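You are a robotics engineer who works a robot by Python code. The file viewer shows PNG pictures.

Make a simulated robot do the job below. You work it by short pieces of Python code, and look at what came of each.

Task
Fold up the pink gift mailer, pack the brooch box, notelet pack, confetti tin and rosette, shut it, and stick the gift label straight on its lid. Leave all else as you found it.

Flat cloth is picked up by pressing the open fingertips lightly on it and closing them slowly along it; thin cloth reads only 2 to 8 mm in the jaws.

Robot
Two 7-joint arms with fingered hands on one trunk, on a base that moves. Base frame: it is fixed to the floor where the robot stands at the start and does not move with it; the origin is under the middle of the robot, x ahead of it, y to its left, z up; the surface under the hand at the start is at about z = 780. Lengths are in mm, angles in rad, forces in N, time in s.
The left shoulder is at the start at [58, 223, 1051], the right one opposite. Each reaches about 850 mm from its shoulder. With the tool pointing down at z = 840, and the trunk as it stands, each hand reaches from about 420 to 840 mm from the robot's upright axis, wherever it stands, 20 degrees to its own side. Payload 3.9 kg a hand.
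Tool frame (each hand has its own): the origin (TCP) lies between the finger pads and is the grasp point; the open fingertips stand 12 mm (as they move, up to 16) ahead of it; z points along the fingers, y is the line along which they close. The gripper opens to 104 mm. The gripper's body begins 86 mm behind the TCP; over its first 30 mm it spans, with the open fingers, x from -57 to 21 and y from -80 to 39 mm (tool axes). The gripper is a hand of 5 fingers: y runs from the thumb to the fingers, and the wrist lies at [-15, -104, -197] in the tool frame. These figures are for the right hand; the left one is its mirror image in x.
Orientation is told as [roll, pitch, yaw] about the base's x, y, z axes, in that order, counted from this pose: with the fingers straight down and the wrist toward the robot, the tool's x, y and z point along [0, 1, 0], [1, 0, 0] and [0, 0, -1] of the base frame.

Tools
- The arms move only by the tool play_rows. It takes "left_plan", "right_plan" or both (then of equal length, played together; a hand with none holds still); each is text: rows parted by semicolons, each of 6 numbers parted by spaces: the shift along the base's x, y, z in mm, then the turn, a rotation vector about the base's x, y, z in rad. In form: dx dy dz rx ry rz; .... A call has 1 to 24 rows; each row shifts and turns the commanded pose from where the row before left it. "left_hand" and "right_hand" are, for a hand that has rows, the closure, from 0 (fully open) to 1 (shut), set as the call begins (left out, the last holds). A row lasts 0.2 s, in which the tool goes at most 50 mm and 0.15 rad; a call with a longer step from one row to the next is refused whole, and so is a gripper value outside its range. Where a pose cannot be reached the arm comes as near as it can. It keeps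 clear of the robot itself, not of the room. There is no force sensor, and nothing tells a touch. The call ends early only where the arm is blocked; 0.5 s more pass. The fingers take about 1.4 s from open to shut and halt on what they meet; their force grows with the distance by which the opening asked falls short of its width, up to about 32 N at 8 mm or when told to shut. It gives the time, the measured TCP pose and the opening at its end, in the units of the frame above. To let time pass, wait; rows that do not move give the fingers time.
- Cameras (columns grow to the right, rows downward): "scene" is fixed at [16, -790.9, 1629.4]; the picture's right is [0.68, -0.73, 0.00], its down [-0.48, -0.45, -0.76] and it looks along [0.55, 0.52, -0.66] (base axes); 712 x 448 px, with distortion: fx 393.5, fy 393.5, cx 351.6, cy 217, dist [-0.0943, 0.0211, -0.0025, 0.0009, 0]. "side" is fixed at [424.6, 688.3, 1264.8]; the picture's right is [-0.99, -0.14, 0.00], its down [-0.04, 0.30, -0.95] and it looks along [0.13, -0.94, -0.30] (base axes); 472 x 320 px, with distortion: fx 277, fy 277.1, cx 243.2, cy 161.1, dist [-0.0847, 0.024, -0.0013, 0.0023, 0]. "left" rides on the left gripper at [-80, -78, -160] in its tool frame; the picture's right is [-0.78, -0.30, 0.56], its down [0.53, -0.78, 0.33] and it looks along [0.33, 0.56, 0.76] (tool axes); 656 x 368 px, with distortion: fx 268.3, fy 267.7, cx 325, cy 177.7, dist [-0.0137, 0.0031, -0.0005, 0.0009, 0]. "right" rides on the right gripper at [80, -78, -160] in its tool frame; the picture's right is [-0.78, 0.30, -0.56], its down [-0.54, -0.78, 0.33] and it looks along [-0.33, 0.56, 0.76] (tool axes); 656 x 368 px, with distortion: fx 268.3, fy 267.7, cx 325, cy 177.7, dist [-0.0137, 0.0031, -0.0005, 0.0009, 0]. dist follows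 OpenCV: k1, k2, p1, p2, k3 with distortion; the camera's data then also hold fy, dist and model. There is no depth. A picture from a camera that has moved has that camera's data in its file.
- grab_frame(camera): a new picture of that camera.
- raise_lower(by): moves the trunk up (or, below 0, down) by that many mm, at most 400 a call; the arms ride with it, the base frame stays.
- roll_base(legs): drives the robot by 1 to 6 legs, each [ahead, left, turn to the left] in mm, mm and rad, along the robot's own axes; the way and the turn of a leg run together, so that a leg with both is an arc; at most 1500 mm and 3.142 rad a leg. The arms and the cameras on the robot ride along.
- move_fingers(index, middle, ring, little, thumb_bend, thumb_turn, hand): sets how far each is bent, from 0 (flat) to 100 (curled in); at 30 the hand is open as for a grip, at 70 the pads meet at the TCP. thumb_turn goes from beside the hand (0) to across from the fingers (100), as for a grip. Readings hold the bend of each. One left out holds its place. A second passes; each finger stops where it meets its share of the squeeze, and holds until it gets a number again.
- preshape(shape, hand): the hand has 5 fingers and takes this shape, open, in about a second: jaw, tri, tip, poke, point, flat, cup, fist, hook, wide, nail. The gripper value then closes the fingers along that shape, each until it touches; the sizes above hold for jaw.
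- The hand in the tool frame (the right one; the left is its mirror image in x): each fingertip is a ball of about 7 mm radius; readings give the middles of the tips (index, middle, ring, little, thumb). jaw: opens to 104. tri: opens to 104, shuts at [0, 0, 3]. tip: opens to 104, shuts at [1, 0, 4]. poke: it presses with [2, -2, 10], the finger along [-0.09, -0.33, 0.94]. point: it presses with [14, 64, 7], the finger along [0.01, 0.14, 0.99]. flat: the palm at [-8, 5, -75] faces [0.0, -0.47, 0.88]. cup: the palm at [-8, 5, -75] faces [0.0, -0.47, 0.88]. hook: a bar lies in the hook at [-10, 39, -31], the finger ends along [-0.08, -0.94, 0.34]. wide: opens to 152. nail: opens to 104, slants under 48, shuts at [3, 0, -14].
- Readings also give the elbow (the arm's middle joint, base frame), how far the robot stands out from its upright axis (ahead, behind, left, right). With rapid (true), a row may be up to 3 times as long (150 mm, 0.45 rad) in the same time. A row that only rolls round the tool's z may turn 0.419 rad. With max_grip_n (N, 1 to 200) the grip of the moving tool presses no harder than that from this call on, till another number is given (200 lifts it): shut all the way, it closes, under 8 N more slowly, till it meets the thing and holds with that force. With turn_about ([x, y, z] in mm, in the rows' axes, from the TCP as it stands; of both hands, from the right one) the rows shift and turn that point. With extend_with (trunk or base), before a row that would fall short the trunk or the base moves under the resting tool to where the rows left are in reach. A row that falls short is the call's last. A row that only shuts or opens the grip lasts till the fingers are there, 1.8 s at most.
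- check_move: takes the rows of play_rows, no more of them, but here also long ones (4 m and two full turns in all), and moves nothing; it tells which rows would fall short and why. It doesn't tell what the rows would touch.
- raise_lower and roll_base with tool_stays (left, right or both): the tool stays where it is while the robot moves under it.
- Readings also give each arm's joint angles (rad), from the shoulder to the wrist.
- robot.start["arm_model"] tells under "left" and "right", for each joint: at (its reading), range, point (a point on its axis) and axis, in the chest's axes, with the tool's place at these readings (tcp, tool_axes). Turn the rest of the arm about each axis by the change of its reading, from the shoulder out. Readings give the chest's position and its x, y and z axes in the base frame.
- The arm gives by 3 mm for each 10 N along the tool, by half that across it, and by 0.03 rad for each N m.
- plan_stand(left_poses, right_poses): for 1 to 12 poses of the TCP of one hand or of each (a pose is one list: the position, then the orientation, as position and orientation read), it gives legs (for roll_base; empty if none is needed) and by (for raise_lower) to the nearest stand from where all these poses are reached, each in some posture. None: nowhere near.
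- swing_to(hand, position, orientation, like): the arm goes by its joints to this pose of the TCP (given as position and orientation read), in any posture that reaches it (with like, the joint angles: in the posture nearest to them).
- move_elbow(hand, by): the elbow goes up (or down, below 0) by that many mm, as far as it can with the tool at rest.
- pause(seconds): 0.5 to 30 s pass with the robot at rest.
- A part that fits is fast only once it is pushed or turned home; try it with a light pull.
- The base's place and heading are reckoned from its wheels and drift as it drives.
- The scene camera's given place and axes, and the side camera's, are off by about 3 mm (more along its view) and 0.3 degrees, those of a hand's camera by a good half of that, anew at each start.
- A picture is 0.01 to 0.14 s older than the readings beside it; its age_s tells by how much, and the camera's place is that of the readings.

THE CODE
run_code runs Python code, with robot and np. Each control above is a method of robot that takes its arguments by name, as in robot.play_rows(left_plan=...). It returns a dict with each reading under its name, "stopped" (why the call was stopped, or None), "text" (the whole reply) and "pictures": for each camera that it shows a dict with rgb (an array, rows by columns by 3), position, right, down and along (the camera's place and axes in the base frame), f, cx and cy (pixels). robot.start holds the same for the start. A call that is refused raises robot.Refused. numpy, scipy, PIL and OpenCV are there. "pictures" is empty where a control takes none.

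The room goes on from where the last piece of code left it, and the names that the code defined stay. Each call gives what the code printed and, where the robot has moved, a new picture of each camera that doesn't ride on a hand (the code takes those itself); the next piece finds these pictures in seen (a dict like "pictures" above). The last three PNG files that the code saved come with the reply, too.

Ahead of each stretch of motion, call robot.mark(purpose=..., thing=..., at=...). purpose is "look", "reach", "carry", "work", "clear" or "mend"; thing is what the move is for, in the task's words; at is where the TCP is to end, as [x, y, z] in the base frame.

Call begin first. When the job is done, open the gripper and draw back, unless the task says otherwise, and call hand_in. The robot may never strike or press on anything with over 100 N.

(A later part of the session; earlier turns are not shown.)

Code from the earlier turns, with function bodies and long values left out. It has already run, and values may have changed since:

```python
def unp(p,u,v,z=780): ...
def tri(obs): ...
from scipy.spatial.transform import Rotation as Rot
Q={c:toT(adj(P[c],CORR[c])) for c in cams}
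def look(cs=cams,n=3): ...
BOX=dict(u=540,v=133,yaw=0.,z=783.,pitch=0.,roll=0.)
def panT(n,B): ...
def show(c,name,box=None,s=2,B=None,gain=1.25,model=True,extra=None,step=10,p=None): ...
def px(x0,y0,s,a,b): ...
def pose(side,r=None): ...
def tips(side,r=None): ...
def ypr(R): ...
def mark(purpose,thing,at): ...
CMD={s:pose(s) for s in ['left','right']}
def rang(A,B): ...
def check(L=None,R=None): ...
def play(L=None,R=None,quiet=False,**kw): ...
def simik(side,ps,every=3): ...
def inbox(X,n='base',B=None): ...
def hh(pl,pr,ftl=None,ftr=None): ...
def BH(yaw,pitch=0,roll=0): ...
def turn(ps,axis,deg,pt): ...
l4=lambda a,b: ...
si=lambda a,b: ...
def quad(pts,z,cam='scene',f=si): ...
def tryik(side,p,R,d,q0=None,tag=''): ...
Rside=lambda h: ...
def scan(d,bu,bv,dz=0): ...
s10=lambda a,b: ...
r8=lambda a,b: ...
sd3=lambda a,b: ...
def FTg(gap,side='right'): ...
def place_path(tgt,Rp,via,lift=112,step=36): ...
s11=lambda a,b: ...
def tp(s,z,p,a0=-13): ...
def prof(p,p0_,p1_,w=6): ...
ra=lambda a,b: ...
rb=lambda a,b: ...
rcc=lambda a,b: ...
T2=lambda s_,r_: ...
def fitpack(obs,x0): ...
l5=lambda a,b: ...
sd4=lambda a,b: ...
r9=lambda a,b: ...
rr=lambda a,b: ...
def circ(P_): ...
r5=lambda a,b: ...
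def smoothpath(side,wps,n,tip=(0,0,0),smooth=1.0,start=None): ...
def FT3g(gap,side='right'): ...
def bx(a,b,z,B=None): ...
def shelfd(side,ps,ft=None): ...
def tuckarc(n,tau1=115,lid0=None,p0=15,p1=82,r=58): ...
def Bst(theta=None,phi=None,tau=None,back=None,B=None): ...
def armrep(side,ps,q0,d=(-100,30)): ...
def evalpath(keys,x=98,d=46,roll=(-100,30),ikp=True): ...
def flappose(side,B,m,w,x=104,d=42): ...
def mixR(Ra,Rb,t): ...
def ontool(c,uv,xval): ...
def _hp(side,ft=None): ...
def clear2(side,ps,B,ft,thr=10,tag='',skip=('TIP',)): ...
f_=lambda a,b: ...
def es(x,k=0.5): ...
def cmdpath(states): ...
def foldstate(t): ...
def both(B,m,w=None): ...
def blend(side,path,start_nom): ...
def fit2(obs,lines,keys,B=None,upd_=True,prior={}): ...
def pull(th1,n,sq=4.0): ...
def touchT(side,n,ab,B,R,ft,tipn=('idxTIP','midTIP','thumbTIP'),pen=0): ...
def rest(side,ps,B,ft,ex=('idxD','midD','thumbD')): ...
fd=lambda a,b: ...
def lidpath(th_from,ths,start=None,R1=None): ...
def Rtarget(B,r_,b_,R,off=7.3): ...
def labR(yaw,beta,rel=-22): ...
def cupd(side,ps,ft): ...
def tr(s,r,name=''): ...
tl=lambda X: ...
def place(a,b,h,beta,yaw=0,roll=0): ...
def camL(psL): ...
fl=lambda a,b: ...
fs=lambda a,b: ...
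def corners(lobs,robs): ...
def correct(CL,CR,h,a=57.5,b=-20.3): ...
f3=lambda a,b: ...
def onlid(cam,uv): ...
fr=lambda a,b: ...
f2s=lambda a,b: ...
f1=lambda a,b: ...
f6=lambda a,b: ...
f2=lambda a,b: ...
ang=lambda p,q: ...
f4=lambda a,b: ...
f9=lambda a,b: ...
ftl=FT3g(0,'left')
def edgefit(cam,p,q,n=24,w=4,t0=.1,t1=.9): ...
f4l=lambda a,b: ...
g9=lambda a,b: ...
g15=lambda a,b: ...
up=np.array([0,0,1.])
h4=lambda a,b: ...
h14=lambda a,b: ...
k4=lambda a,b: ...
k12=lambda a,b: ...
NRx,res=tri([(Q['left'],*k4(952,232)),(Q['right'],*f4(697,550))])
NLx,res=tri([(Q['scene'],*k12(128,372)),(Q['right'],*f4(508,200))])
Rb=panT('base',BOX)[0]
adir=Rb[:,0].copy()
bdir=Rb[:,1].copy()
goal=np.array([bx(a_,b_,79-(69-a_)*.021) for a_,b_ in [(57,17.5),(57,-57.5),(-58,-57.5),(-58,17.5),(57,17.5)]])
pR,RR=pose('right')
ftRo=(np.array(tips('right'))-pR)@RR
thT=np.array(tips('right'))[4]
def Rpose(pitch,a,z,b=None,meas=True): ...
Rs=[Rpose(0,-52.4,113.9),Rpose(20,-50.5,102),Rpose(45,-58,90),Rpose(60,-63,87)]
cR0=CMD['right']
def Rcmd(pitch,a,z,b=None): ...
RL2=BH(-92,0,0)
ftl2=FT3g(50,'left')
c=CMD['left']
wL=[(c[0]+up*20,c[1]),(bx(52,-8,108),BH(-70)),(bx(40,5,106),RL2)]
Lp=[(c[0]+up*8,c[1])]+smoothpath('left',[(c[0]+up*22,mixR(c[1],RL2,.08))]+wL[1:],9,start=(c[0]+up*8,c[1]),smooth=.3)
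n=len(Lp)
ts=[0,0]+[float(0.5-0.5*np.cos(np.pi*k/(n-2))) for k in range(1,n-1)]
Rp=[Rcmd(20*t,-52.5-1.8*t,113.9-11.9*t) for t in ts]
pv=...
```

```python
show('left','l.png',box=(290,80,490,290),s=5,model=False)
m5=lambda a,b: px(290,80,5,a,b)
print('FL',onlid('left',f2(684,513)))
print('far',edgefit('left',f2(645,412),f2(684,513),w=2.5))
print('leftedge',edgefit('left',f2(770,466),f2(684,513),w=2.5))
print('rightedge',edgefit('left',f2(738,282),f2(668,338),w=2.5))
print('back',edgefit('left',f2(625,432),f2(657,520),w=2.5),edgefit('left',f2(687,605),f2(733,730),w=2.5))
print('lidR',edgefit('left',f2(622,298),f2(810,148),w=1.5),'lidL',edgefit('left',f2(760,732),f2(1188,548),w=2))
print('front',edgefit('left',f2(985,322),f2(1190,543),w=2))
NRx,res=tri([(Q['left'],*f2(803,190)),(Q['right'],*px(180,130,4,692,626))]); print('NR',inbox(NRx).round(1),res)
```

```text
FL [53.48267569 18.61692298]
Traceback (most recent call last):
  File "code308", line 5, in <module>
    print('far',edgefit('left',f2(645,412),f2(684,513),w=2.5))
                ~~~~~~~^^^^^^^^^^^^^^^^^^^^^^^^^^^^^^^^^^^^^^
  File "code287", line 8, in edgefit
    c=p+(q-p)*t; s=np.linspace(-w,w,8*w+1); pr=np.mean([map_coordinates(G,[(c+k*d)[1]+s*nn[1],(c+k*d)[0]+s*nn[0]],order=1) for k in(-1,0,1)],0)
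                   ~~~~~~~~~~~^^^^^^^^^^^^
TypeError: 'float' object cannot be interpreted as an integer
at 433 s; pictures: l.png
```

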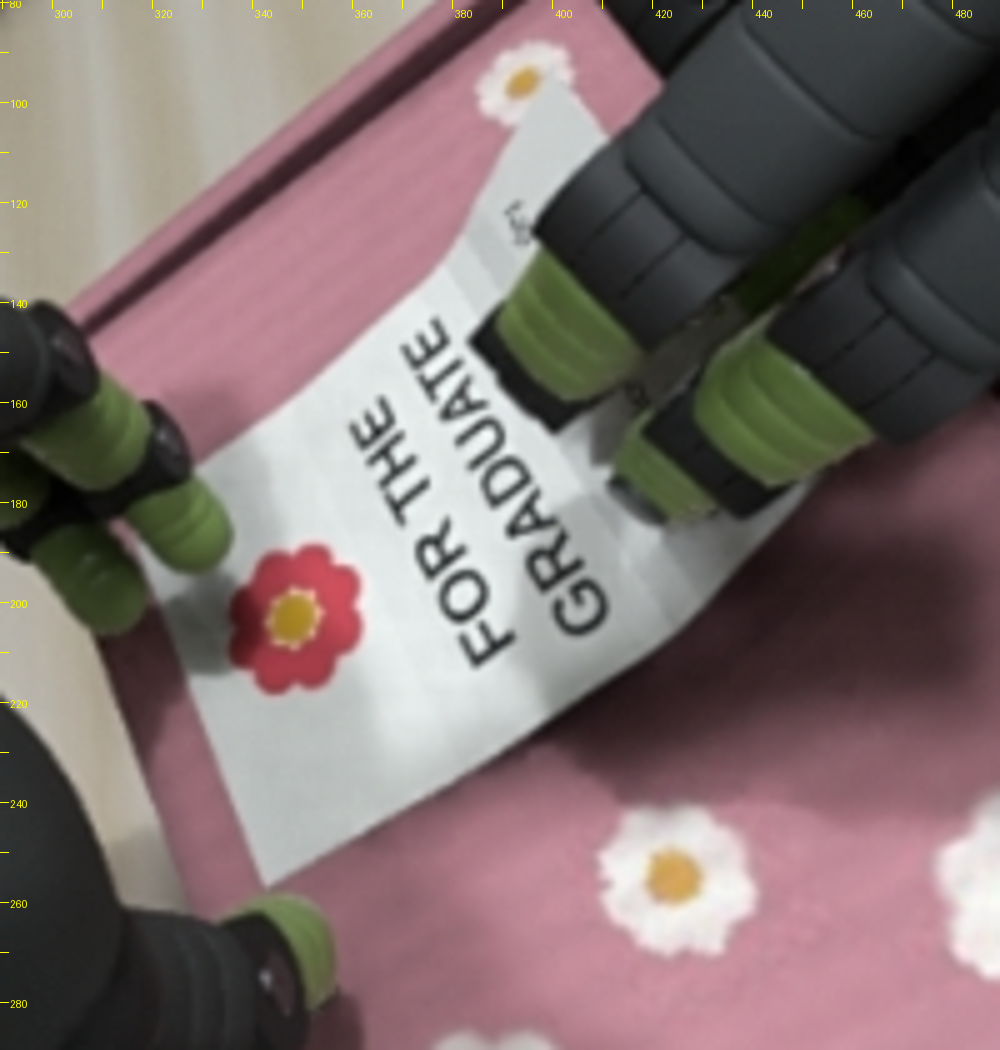

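```python
def ef(name,p,q,w=2,cam='left',**k):
    m,a_,s_=edgefit(cam,p,q,w=w,**k); print(name,m.round(1),'angle %.1f'%a_,'rms %.2f'%s_); return m,a_
ef('far',m5(175,650),m5(268,886)); ef('leftedge',m5(470,775),m5(268,886)); ef('rightedge',m5(285,405),m5(200,462))
ef('back',m5(105,660),m5(185,890)); ef('back',f2(687,605),f2(733,730))
ef('lidR',m5(90,340),m5(520,10),w=1); ef('lidL',f2(760,732),f2(1188,548)); ef('front',f2(985,322),f2(1190,543))
NRx,res=tri([(Q['left'],*m5(558,78)),(Q['right'],*px(180,130,4,692,626))]); print('NR',inbox(NRx).round(1),res)
n11=lambda a,b: px(255,175,11,a,b)
X,res=tri([(Q['left'],*m5(440,268)),(Q['scene'],*n11(470,552))]); print('H2R',inbox(X).round(1),res)
print('FR scene',inbox(unp(Q['scene'],*n11(697,443),783+79)))
```

```text
far [52.7 -2. ] angle 89.1 rms 0.04
leftedge [33.4 20.1] angle -0.7 rms 0.04
rightedge [ 23.9 -55.8] angle -0.8 rms 0.04
back [66.8 -8.5] angle 89.9 rms 0.09
back [66.2 70.7] angle 90.1 rms 0.06
lidR [ -9.5 -98.6] angle 179.8 rms 0.04
lidL [-13.4  93.6] angle -179.5 rms 0.03
front [-73.1  57.4] angle 90.7 rms 0.04
NR [-53.3 -50.8 109.2] [array([-0.1, -0.4]), array([-0.3, -0.2])]
H2R [-22.8 -53.5  85.4] [array([ 0.4, -0.1]), array([ 0.1, -0.1])]
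FR scene [ 53.9163246  -54.23613414  79.        ]
at 433 s; pictures: none, as the robot has not moved
```

```python
c=CMD['left']
Lp=[(c[0]+adir*-2*t-up*d,c[1]) for t,d in [(.6,6),(1,13),(1,18),(1,21.5),(1,23.5),(1,23.5)]]
mark('work','gift label',Lp[-1][0]+up*6)
play(L=Lp)
for t in tips('left'): print(inbox(t).round(1))
Rp=[Rcmd(24,-54.3,100),Rcmd(31,-55.5,97),Rcmd(37,-57.3,94.3)]
mark('clear','gift label',Rp[-1][0])
play(R=Rp)
look(['left','right','scene'],3)
show('left','l.png',box=(290,60,520,290),s=4,model=False,extra=[goal])
show('right','r.png',box=(180,130,420,368),s=4,model=False,gain=1.8)
show('scene','s.png',box=(255,175,345,255),s=11,model=False)
for t in tips('right'): print(inbox(t).round(1))
```

```text
left tcp [563.9 199.  872.1] [-72.9   0.5   0.2] err [0.5 0.1 6.6] [-0.4 -0.3 -0.1] q [ 1.6   0.45 -1.25  1.17  1.72 -1.22 -0.63] gap 50.2 bend [51.0, 52.0, 95.0, 96.0, 50.0, 100.0]
   tips [[564.7, 165.7, 868.0], [582.2, 171.9, 868.9], [584.9, 213.8, 928.3], [595.6, 216.7, 934.2], [555.0, 232.1, 868.2]]
right tcp [481.3 165.1 890.3] [ 53.1  39.5 -37.5] err [-0.5  4.1  1.7] [-0.1  0.3  0.2] q [ 1.32  0.46 -1.49  2.11 -0.23 -1.23  0.94] gap 15.0 bend [58.0, 58.0, 100.0, 100.0, 65.0, 100.0]
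   tips [[491.9, 185.1, 896.3], [501.2, 170.3, 902.6], [438.4, 140.5, 939.7], [438.2, 130.8, 947.0], [479.4, 160.0, 884.6]]
[ 28.4 -26.8  85. ]
[ 46.9 -26.7  85.9]
[ 63.2  12.  145.3]
[ 74.3  11.2 151.2]
[41.1 39.1 85.2]
left tcp [563.5 200.4 872.6] [-72.9   0.5   0.2] err [0.2 1.5 7.1] [-0.4 -0.3 -0.1] q [ 1.6   0.45 -1.25  1.18  1.72 -1.21 -0.63] gap 49.3 bend [51.0, 51.0, 95.0, 96.0, 52.0, 100.0]
   tips [[564.3, 167.1, 868.5], [579.5, 173.2, 869.0], [584.5, 215.2, 928.8], [595.2, 218.0, 934.7], [553.4, 231.5, 869.4]]
right tcp [478.5 163.5 882. ] [ 47.3  24.9 -26.8] err [-1.3  3.2  2.1] [0.2 0.5 0.1] q [ 1.43  0.42 -1.41  2.06  0.24 -1.28  0.8 ] gap 14.5 bend [58.0, 58.0, 100.0, 100.0, 65.0, 100.0]
   tips [[490.1, 183.8, 883.0], [500.9, 169.5, 887.8], [451.5, 144.1, 943.5], [453.5, 135.1, 951.4], [475.2, 157.9, 877.5]]
[-36.2  14.8 100. ]
[-30.6  -2.2 104.8]
[-85.7 -10.  160.5]
[-86.7 -19.1 168.4]
[-58.8  -4.8  94.5]
at 436 s; pictures: scene, side, l.png, r.png, s.png
```

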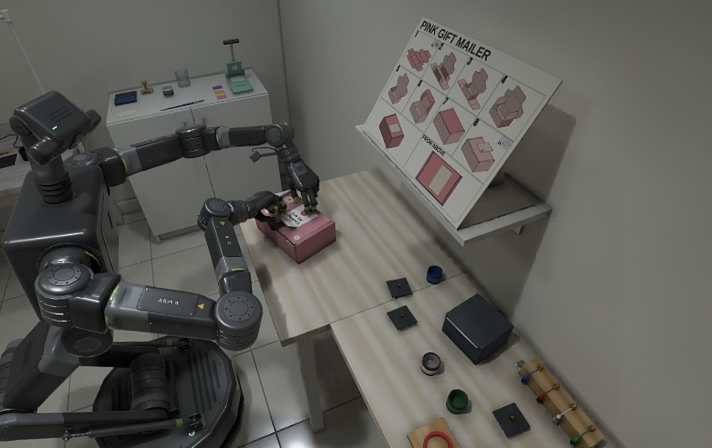

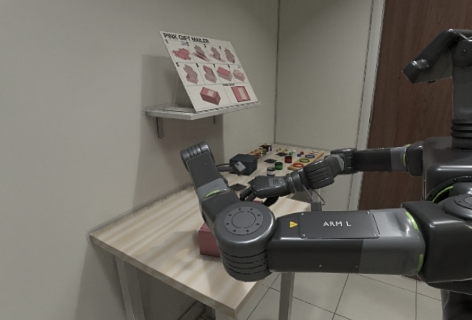

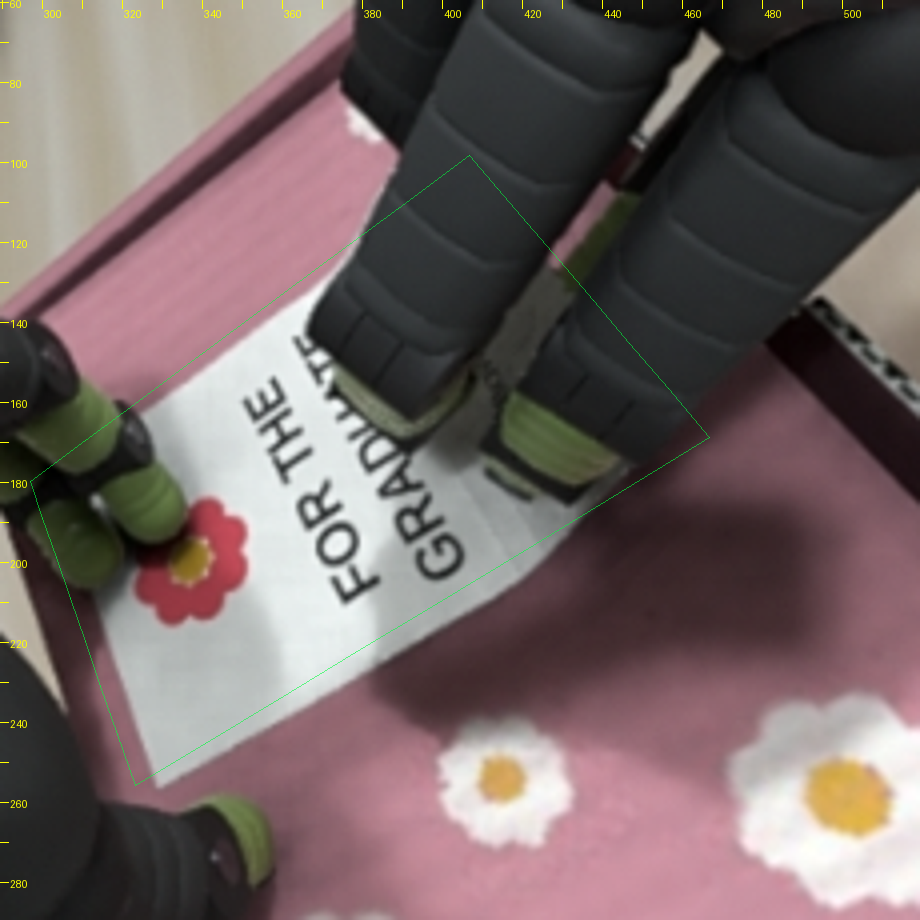

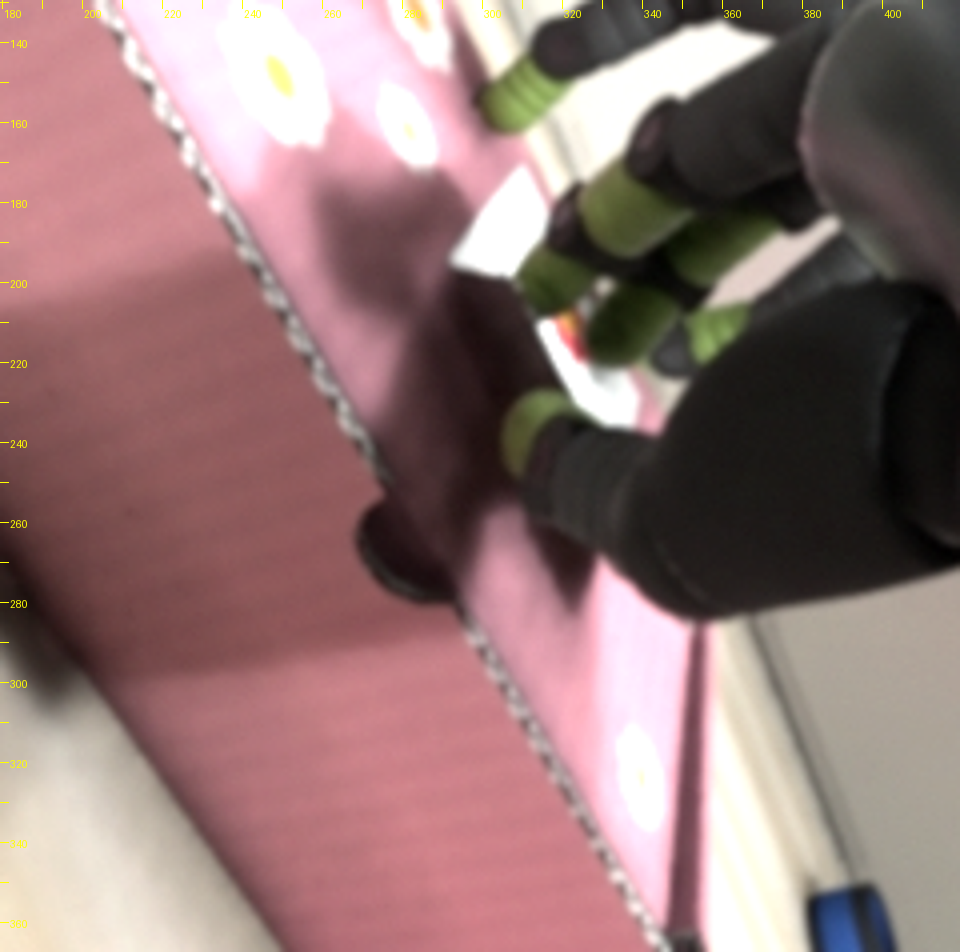

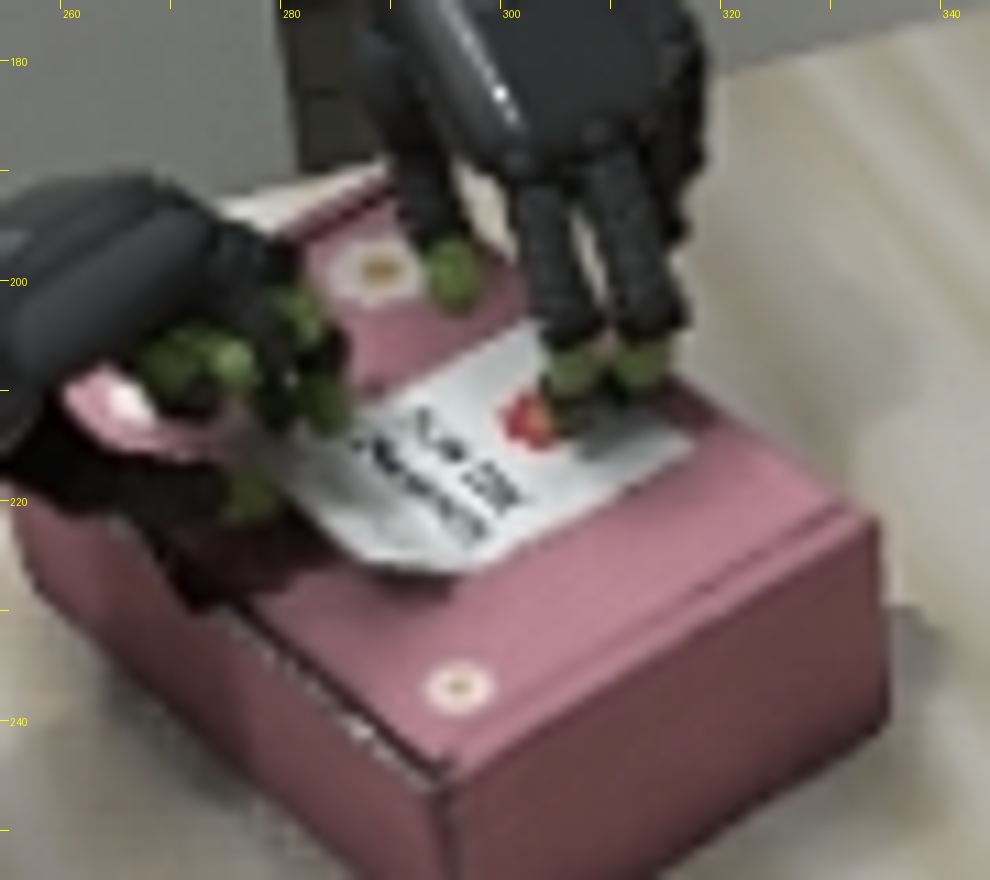

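```python
Rp=[Rcmd(43,-59.5,92.3),Rcmd(49,-62,90.3),Rcmd(55,-65,88.5)]
g=Rpose(55,-66.5,88.7); print([inbox(t).round(0) for t in (ftRo@g[1].T+g[0])[[0,1,4]]]); clear2('right',g,BOX,ftRo,14); print(hh(pose('left'),g,ftl2,ftRo))
mark('clear','gift label',Rp[-1][0])
play(R=Rp)
look(['left','right','scene'],3)
show('left','l.png',box=(290,60,520,290),s=4,model=False,extra=[goal])
show('right','r.png',box=(220,130,420,330),s=5,model=False,gain=1.6)
show('scene','s.png',box=(255,175,345,255),s=11,model=False)
for t in tips('right'): print(inbox(t).round(1))
```

```text
[array([-42.,  14.,  88.]), array([-36.,  -3.,  91.]), array([-66.,  -6.,  89.])]
 | front:thumbTIP 8i; lid:idxTIP 5o; lid:midTIP 8o; lid:thumbTIP 5o; tuck:thumbTIP 6i
thumbB-midP 38
left tcp [563.2 199.6 872.8] [-72.7   0.7   0.3] err [-0.2  0.7  7.3] [-0.6 -0.5  0.1] q [ 1.6   0.45 -1.25  1.18  1.72 -1.21 -0.62] gap 49.4 bend [51.0, 51.0, 95.0, 96.0, 52.0, 100.0]
   tips [[564.1, 166.3, 868.7], [581.8, 171.9, 870.0], [584.0, 214.6, 929.0], [594.7, 217.5, 935.0], [553.2, 230.5, 869.2]]
right tcp [471.5 161.5 873.7] [ 44.9   9.1 -18.4] err [-1.7  3.5  0.9] [0.3 0.2 0. ] q [ 1.53  0.37 -1.36  1.93  0.68 -1.35  0.67] gap 22.4 bend [53.0, 57.0, 100.0, 100.0, 67.0, 100.0]
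   tips [[489.0, 184.5, 871.9], [496.6, 169.7, 876.9], [463.5, 148.8, 942.0], [467.8, 140.6, 949.9], [467.0, 155.5, 871.0]]
[-37.   15.8  88.9]
[-34.7  -0.6  93.9]
[-72.8  -9.5 159. ]
[-71.4 -18.6 166.9]
[-67.2  -4.3  88. ]
at 438 s; pictures: scene, side, l.png, r.png, s.png
```

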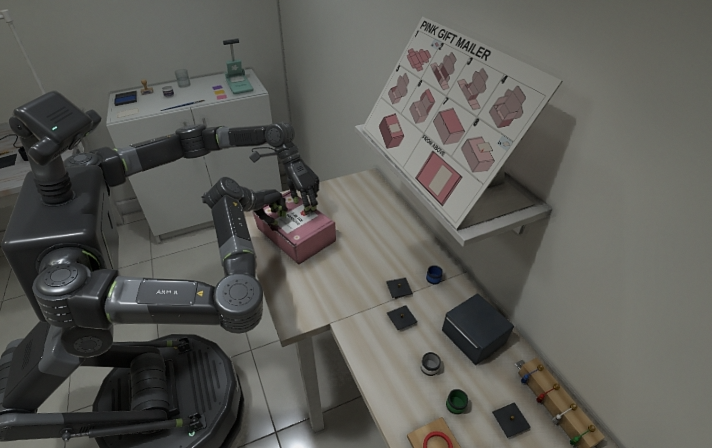

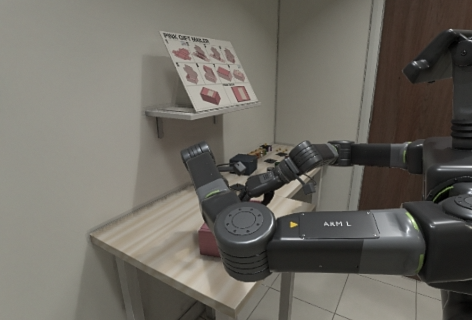

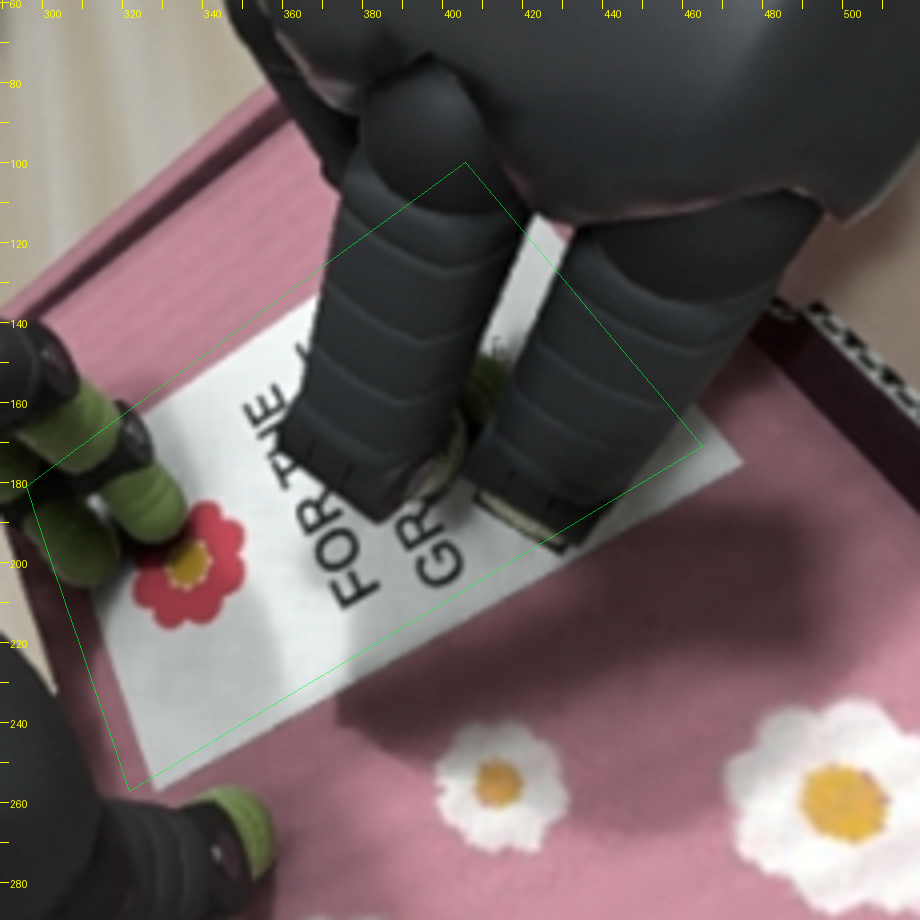

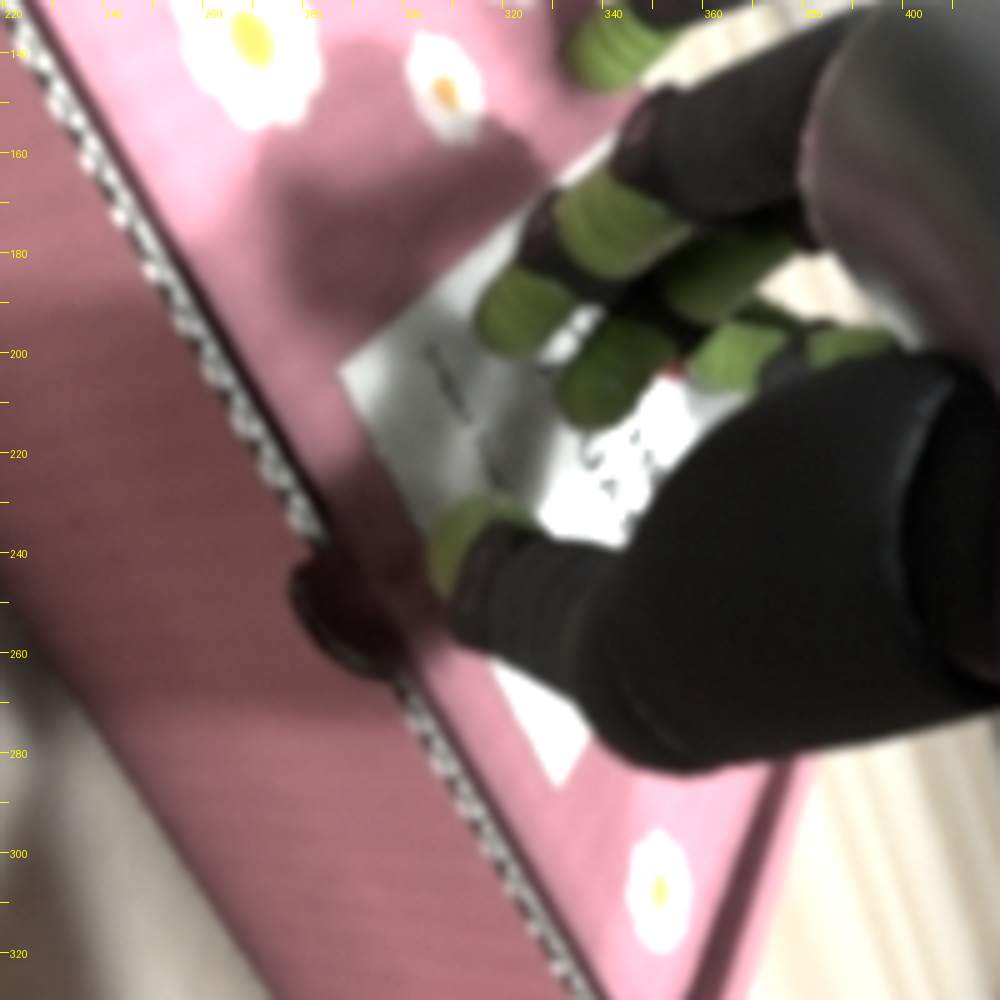

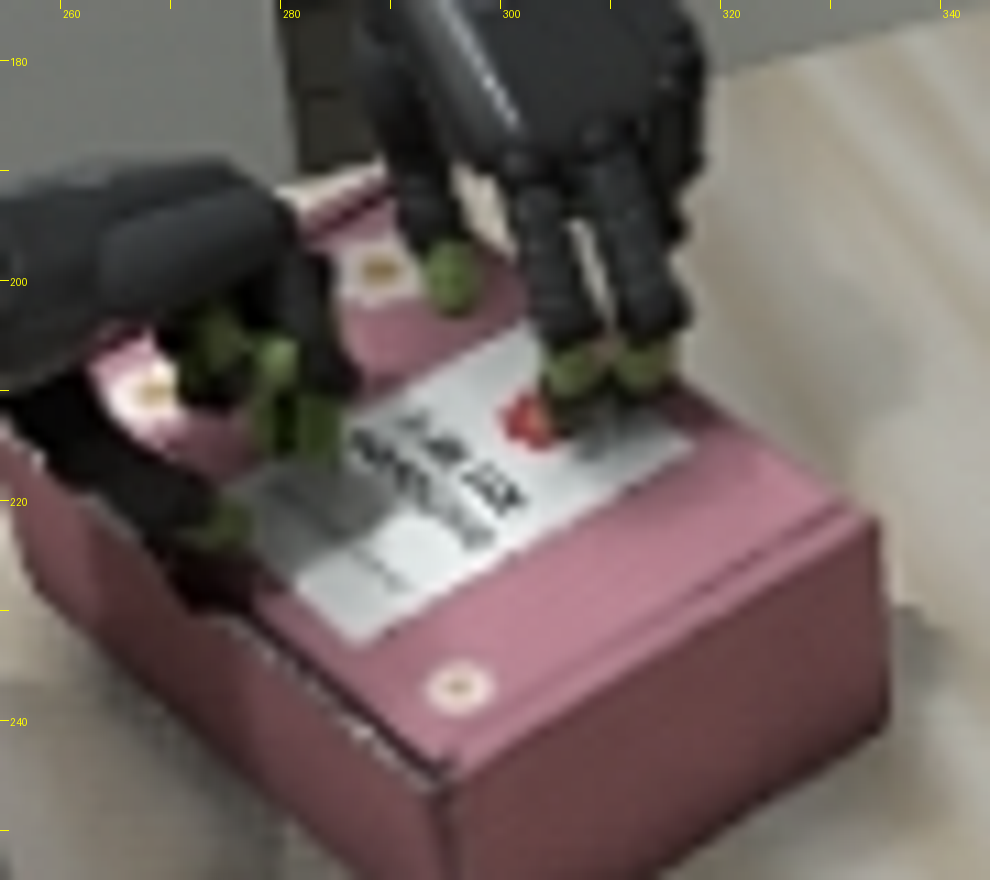

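```python
c=CMD['right']
r1=(c[0]+up*14-adir*3,c[1]); rE=(bx(-170,-170,160),BH(15,25,0))
Rp=[(c[0]+up*6-adir*1,c[1])]+smoothpath('right',[(c[0]+up*28-adir*14-bdir*6,c[1]),rE],8,start=(c[0]+up*6-adir*1,c[1]),smooth=.5)
ftO=FT3g(70,'right'); pv=c
for g in Rp:
    print(inbox(g[0]).round(0),round(np.linalg.norm(g[0]-pv[0])),hh(pose('left'),g,ftl2,ftO),end=' '); clear2('right',g,BOX,ftO if g is not Rp[0] else ftRo,8); pv=g
pl,Rl=pose('left'); ftLo=(np.array(tips('left'))-pl)@Rl; fm=ftLo[:2].mean(0); print(ftLo.round(1).tolist())
RL3=Rot.from_rotvec(adir*np.radians(3.0)).as_matrix()@Rot.from_rotvec(bdir*np.radians(-1.2)).as_matrix()@RL2
print([(Rb.T@RL3@f).round(1).tolist() for f in ftLo[[0,1,4]]])
zl=lambda a_: 78.7-(68-a_)*.021
def dab(a_,b_,h): return (bx(a_,b_,zl(a_)+7.4+h)-RL3@fm-np.array([0.2,1.0,0]),RL3)
cells=[(-5,-18),(-43,-18),(-43,-43),(-5,-43),(33.5,-43),(33.5,7),(-5,7),(-43,7)]
for a_,b_ in cells: print(a_,b_,inbox(dab(a_,b_,0)[0]).round(1),hh(dab(a_,b_,0),rE,ftLo,ftO))
check(None,Rp); check([dab(a_,b_,5) for a_,b_ in cells],None)
```

```text
[-62.  -4.  96.] 6 thumbB-midP 25  | 
[-68.  -7. 106.] 12 palm-midP 27  | 
[-78. -17. 119.] 20 palm-midP 32  | 
[-95. -45. 127.] 33 idxP-midP 50  | 
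[-115.  -78.  136.] 40 idxP-midP 83  | 
[-136. -113.  145.] 42 idxP-idxTIP 122  | 
[-153. -142.  153.] 34 idxP-idxTIP 152  | 
[-164. -160.  157.] 22 idxP-idxTIP 173  | 
[-170. -170.  160.] 12 idxP-idxTIP 184  | 
[[-9.0, 32.0, 4.4], [9.6, 31.9, 3.2], [24.6, -7.5, -56.2], [35.7, -7.0, -62.1], [-0.4, -32.5, 3.2]]
[[-10.0, -31.4, -6.3], [8.5, -32.0, -4.7], [0.8, 32.6, -1.5]]
-5 -18 [-4.8 12.8 90. ] idxP-idxTIP 156
-43 -18 [-42.8  12.8  89.3] idxP-idxTIP 134
-43 -43 [-42.8 -12.2  89.3] idxP-idxTIP 115
-5 -43 [ -4.8 -12.2  90. ] idxP-idxTIP 140
33.5 -43 [ 33.7 -12.2  90.9] idxP-idxTIP 170
33.5 7 [33.7 37.8 90.9] idxP-idxTIP 199
-5 7 [-4.8 37.8 90. ] idxP-idxTIP 174
-43 7 [-42.8  37.8  89.3] idxP-idxTIP 154
every row is in reach
right fingertips at the last pose, as now bent (base frame): [[411.0, -182.0, 953.0], [410.0, -199.0, 952.0], [360.0, -224.0, 1003.0], [359.0, -235.0, 1007.0], [379.0, -194.0, 940.0]]
every row is in reach
left fingertips at the last pose, as now bent (base frame): [[513.0, -25.0, 873.0], [531.0, -27.0, 873.0], [550.0, 7.0, 936.0], [561.0, 6.0, 942.0], [528.0, 37.0, 877.0]]
at 438 s; pictures: scene, side
```

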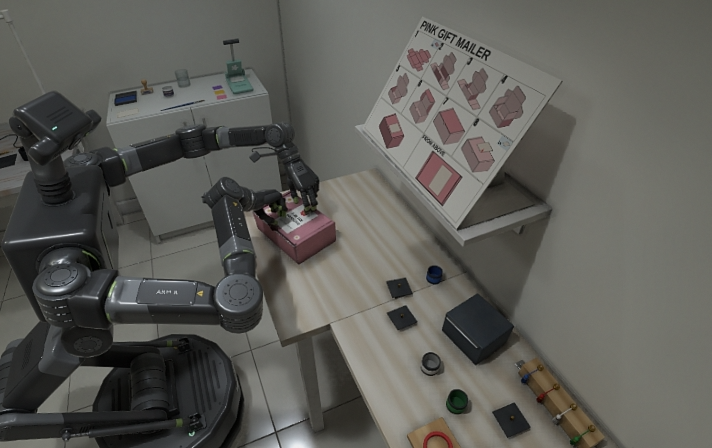

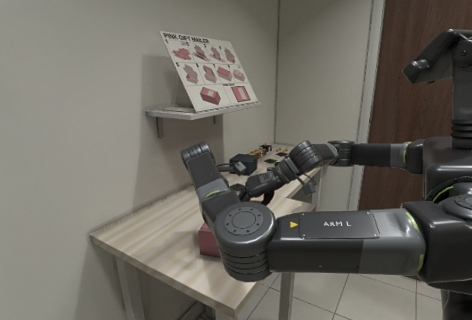

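```python
mark('clear','gift label',Rp[-1][0])
play(R=Rp,right_hand=0.0,max_grip_n=200) if False else play(R=Rp,right_hand=0.1)
look(['left','right','scene'],3)
show('left','l.png',box=(280,60,520,290),s=4,model=False,extra=[goal])
show('right','r.png',s=2,model=False,gain=1.2)
show('scene','s.png',box=(250,175,345,270),s=10,model=False)
```

```text
left tcp [564.2 198.2 872.1] [-72.8   0.8   0.3] err [ 0.9 -0.7  6.6] [-0.7 -0.6  0. ] q [ 1.59  0.45 -1.25  1.17  1.72 -1.21 -0.63] gap 49.0 bend [51.0, 51.0, 95.0, 96.0, 50.0, 100.0]
   tips [[565.1, 164.9, 868.1], [582.8, 170.5, 869.4], [584.9, 213.3, 928.3], [595.6, 216.1, 934.3], [554.7, 227.7, 870.4]]
right tcp [423.  -31.9 945.8] [34.  24.7  0.3] err [-1.4  2.8  2.8] [ 0.   0.4 -0.1] q [ 1.35  1.21 -1.02  2.32  1.02 -0.86  0.65] gap 94.6 bend [34.0, 34.0, 95.0, 96.0, 33.0, 98.0]
   tips [[459.5, 3.5, 964.5], [469.0, -10.9, 964.2], [413.9, -69.9, 993.3], [416.2, -81.8, 998.6], [383.5, -58.2, 920.2]]
at 441 s; pictures: scene, side, l.png, r.png, s.png
```

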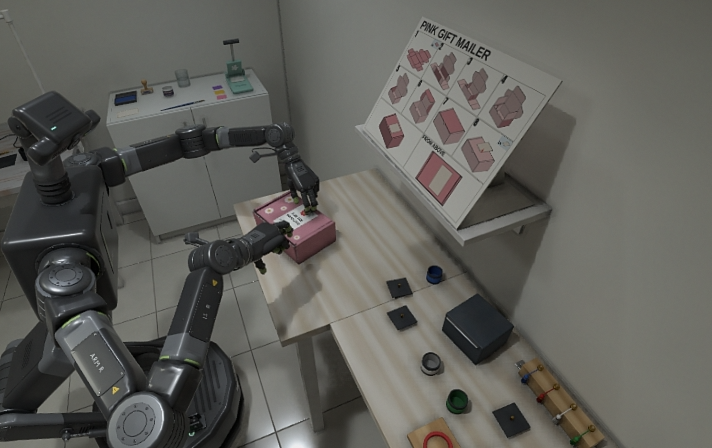

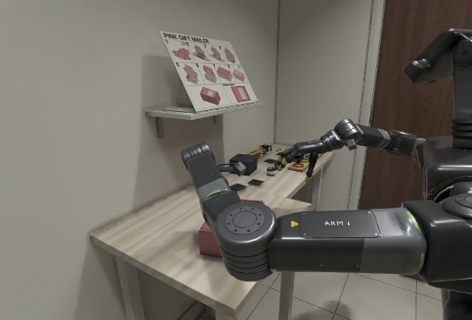

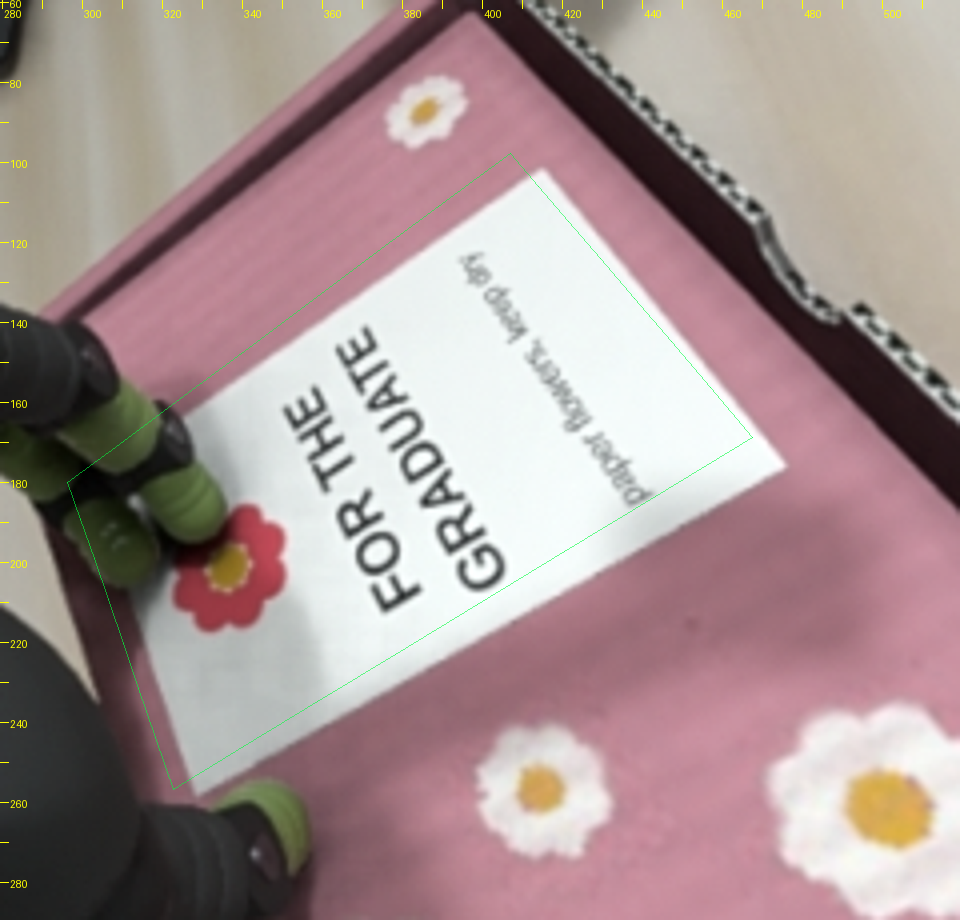

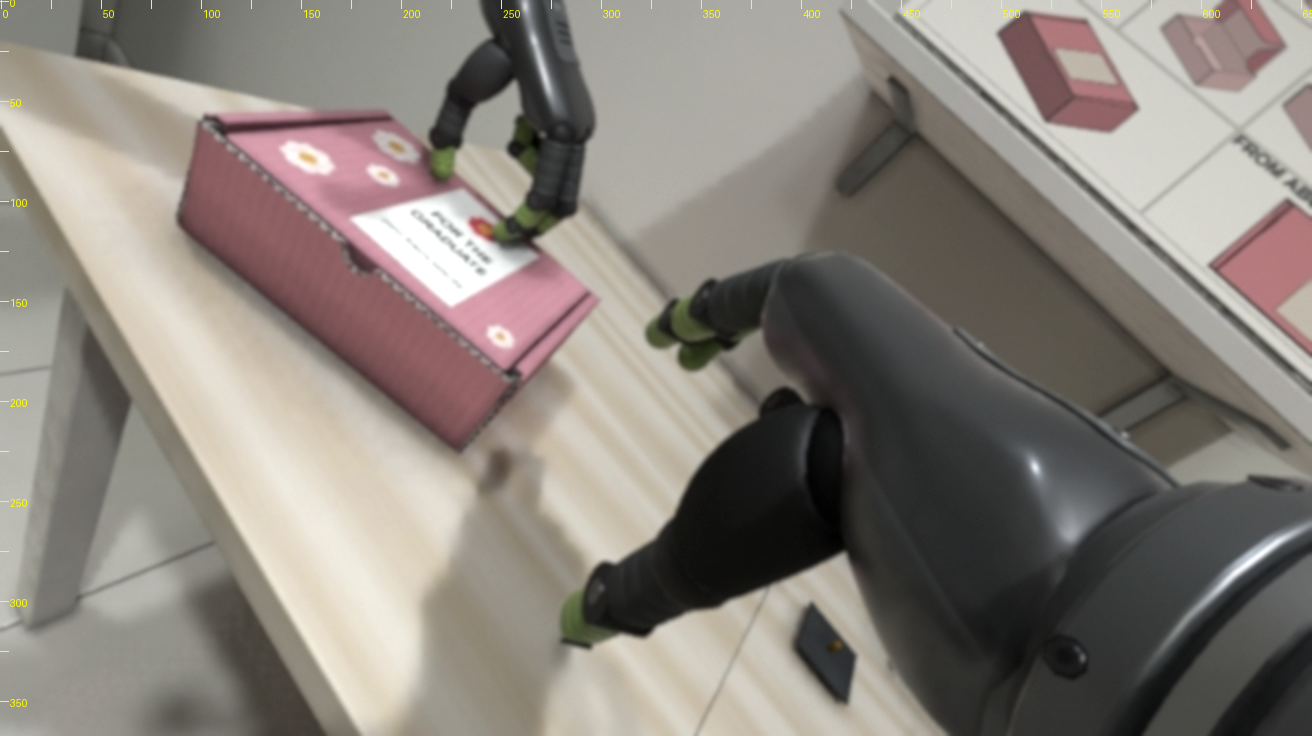

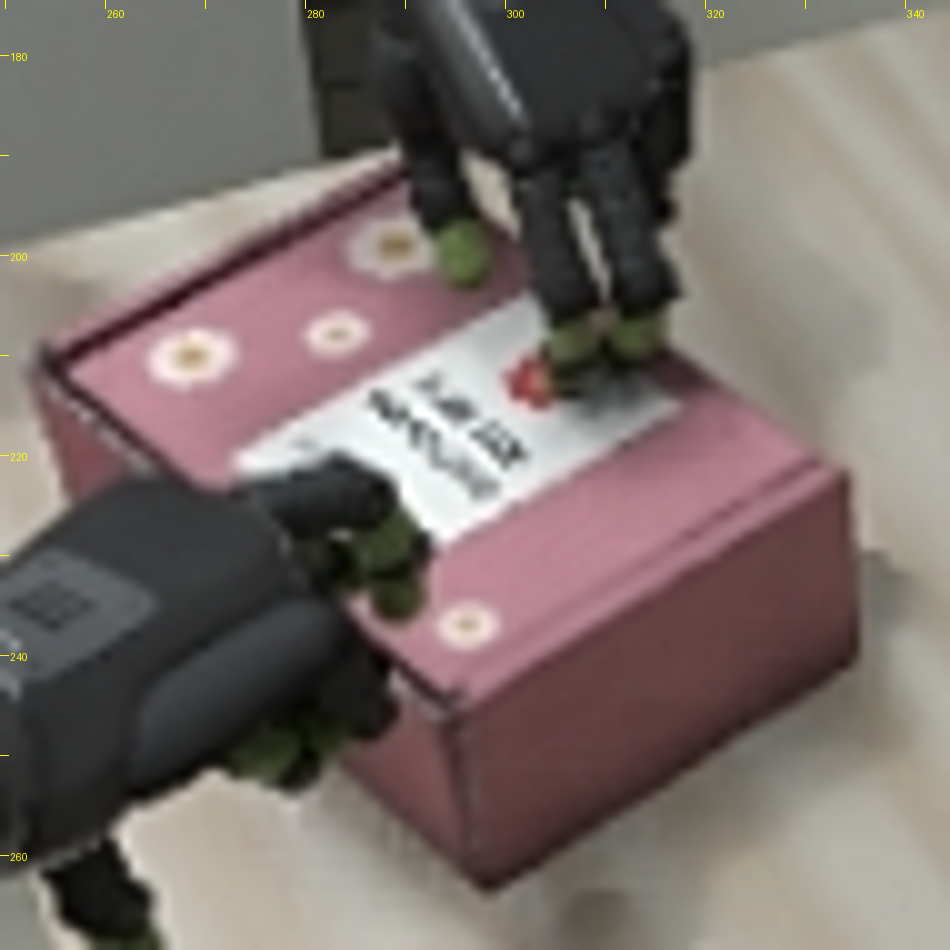

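```python
o4=lambda a,b: px(280,60,4,a,b)
r={}
r['far']=ef('far',o4(137,625),o4(196,796)); r['left']=ef('leftedge',o4(786,465),o4(330,725)); r['right']=ef('rightedge',o4(543,169),o4(190,412)); r['near']=ef('near',o4(543,169),o4(786,465))
r['back']=ef('back',o4(60,575),o4(100,700)); r['lidR']=ef('lidR',o4(85,322),o4(465,14),w=1); r['front']=ef('front',o4(478,18),o4(955,505))
for k,v in {'NR':(543,169),'NL':(786,465),'FL':(196,796)}.items(): print(k,onlid('left',o4(*v)).round(1))
show('left','l.png',s=2,model=False)
```

```text
far [52.7  3. ] angle 88.5 rms 0.07
leftedge [-19.9  23.2] angle -1.6 rms 0.03
rightedge [-20.5 -51.3] angle -2.0 rms 0.05
near [-59.8  -9.5] angle 88.7 rms 0.02
back [ 66.6 -21.8] angle 90.4 rms 0.08
lidR [-17.9 -95.8] angle 179.9 rms 0.05
front [-71.3 -15. ] angle 90.5 rms 0.03
NR [-60.6 -49.5]
NL [-59.  24.]
FL [53.1 20.9]
at 441 s; pictures: l.png
```

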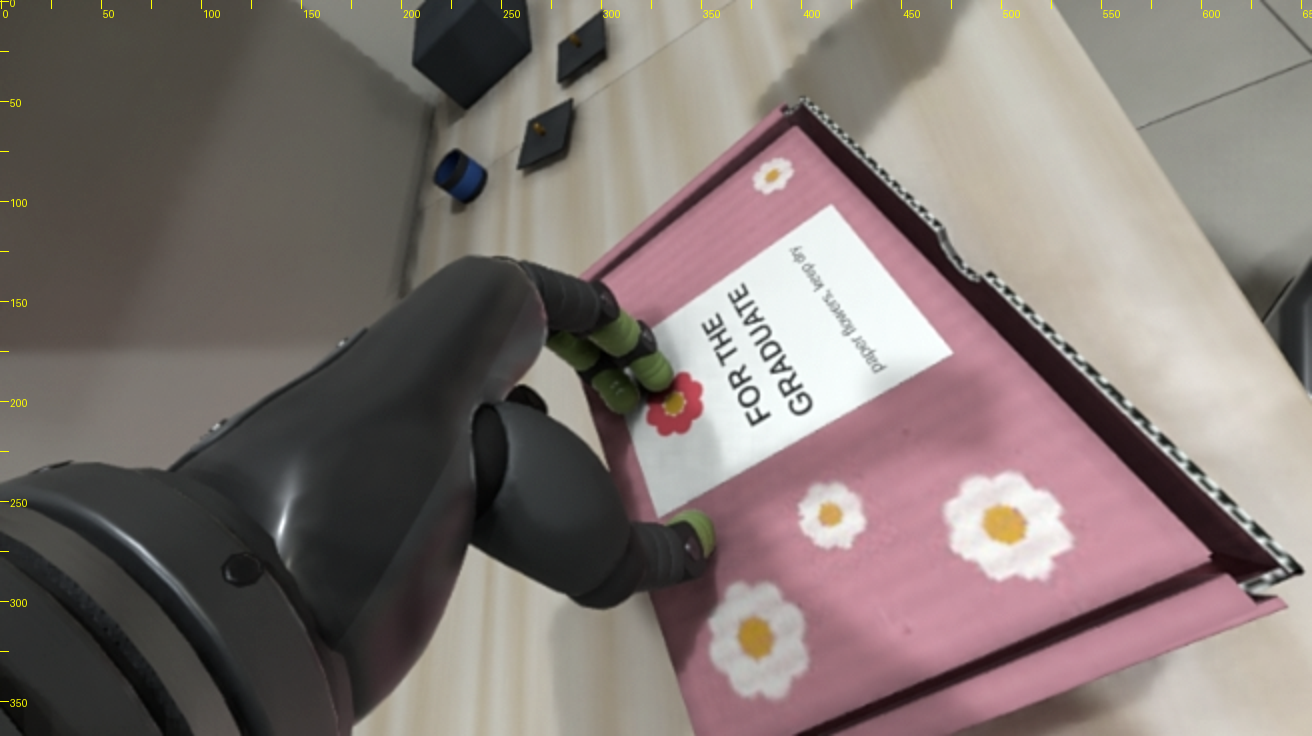

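```python
ftLo=np.array([[-8.7,32.2,4.2],[9.3,32.2,4.2],[24.6,-7.5,-56.2],[35.7,-7,-62.1],[-0.4,-32.5,3.2]]); fm=ftLo[:2].mean(0)
def cell(a_,j): return (a_,-14.5+25*j-(a_+20)*0.031)
cells=[cell(-4,0),cell(-42,0),cell(-42,-1),cell(-4,-1),cell(34,-1),cell(34,0),cell(34,1),cell(-4,1),cell(-42,1)]
def dabs(cs,start):
    out=[]; c=start
    for a_,b_ in cs:
        hi=dab(a_,b_,8); lo=dab(a_,b_,-6.0-(0.8 if a_<-20 else 0))
        u1=(np.r_[c[0][:2],hi[0][2]-1],c[1])
        out+=[u1,(u1[0]*.35+hi[0]*.65+up*3,mixR(c[1],RL3,.7)),(hi[0]-up*3,RL3),((hi[0]-up*3)*.25+lo[0]*.75,RL3),lo,lo]; c=lo
    return out
Lp=dabs(cells[:2],CMD['left'])
for g in Lp: print(inbox(g[0]).round(1))
mark('work','gift label',Lp[-1][0]+up*6)
play(L=Lp)
for t in tips('left'): print(inbox(t).round(1))
look(['left','right'],3)
show('left','l.png',box=(200,80,480,330),s=3.5,model=False)
show('right','r.png',box=(70,20,320,240),s=4,model=False,gain=1.1)
```

```text
[38.   5.  97.5]
[ 10.8  12.2 101.1]
[-3.8 16.1 95.5]
[-3.8 16.1 87.2]
[-3.8 16.1 84.5]
[-3.8 16.1 84.5]
[-3.8 16.1 96.7]
[-28.5  16.8 100.3]
[-41.8  17.2  94.7]
[-41.8  17.2  85.8]
[-41.8  17.2  82.9]
[-41.8  17.2  82.9]
left tcp [484.  184.6 870.6] [-72.8  -2.8   1.2] err [0.  0.4 4.7] [-0.2 -0.2 -0.1] q [ 1.6   0.58 -1.3   1.58  1.61 -1.19 -0.32] gap 50.1 bend [51.0, 52.0, 95.0, 96.0, 50.0, 100.0]
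   tips [[484.8, 151.6, 864.5], [501.2, 158.6, 866.3], [505.0, 196.0, 927.6], [515.7, 198.5, 933.7], [474.3, 216.1, 870.2]]
right tcp [422.9 -31.7 946.2] [34.  24.8  0.4] err [-1.5  3.1  3.2] [ 0.2  0.4 -0. ] q [ 1.35  1.21 -1.02  2.32  1.02 -0.86  0.65] gap 94.6 bend [34.0, 34.0, 95.0, 96.0, 33.0, 98.0]
   tips [[459.4, 3.8, 964.9], [468.9, -10.6, 964.6], [413.8, -69.8, 993.6], [416.2, -81.6, 998.9], [383.4, -57.9, 920.6]]
[-51.7 -13.8  81.5]
[-34.  -12.7  83.3]
[-18.1  21.4 144.6]
[ -7.1  20.2 150.7]
[-40.4  50.5  87.2]
at 444 s; pictures: scene, side, l.png, r.png
```

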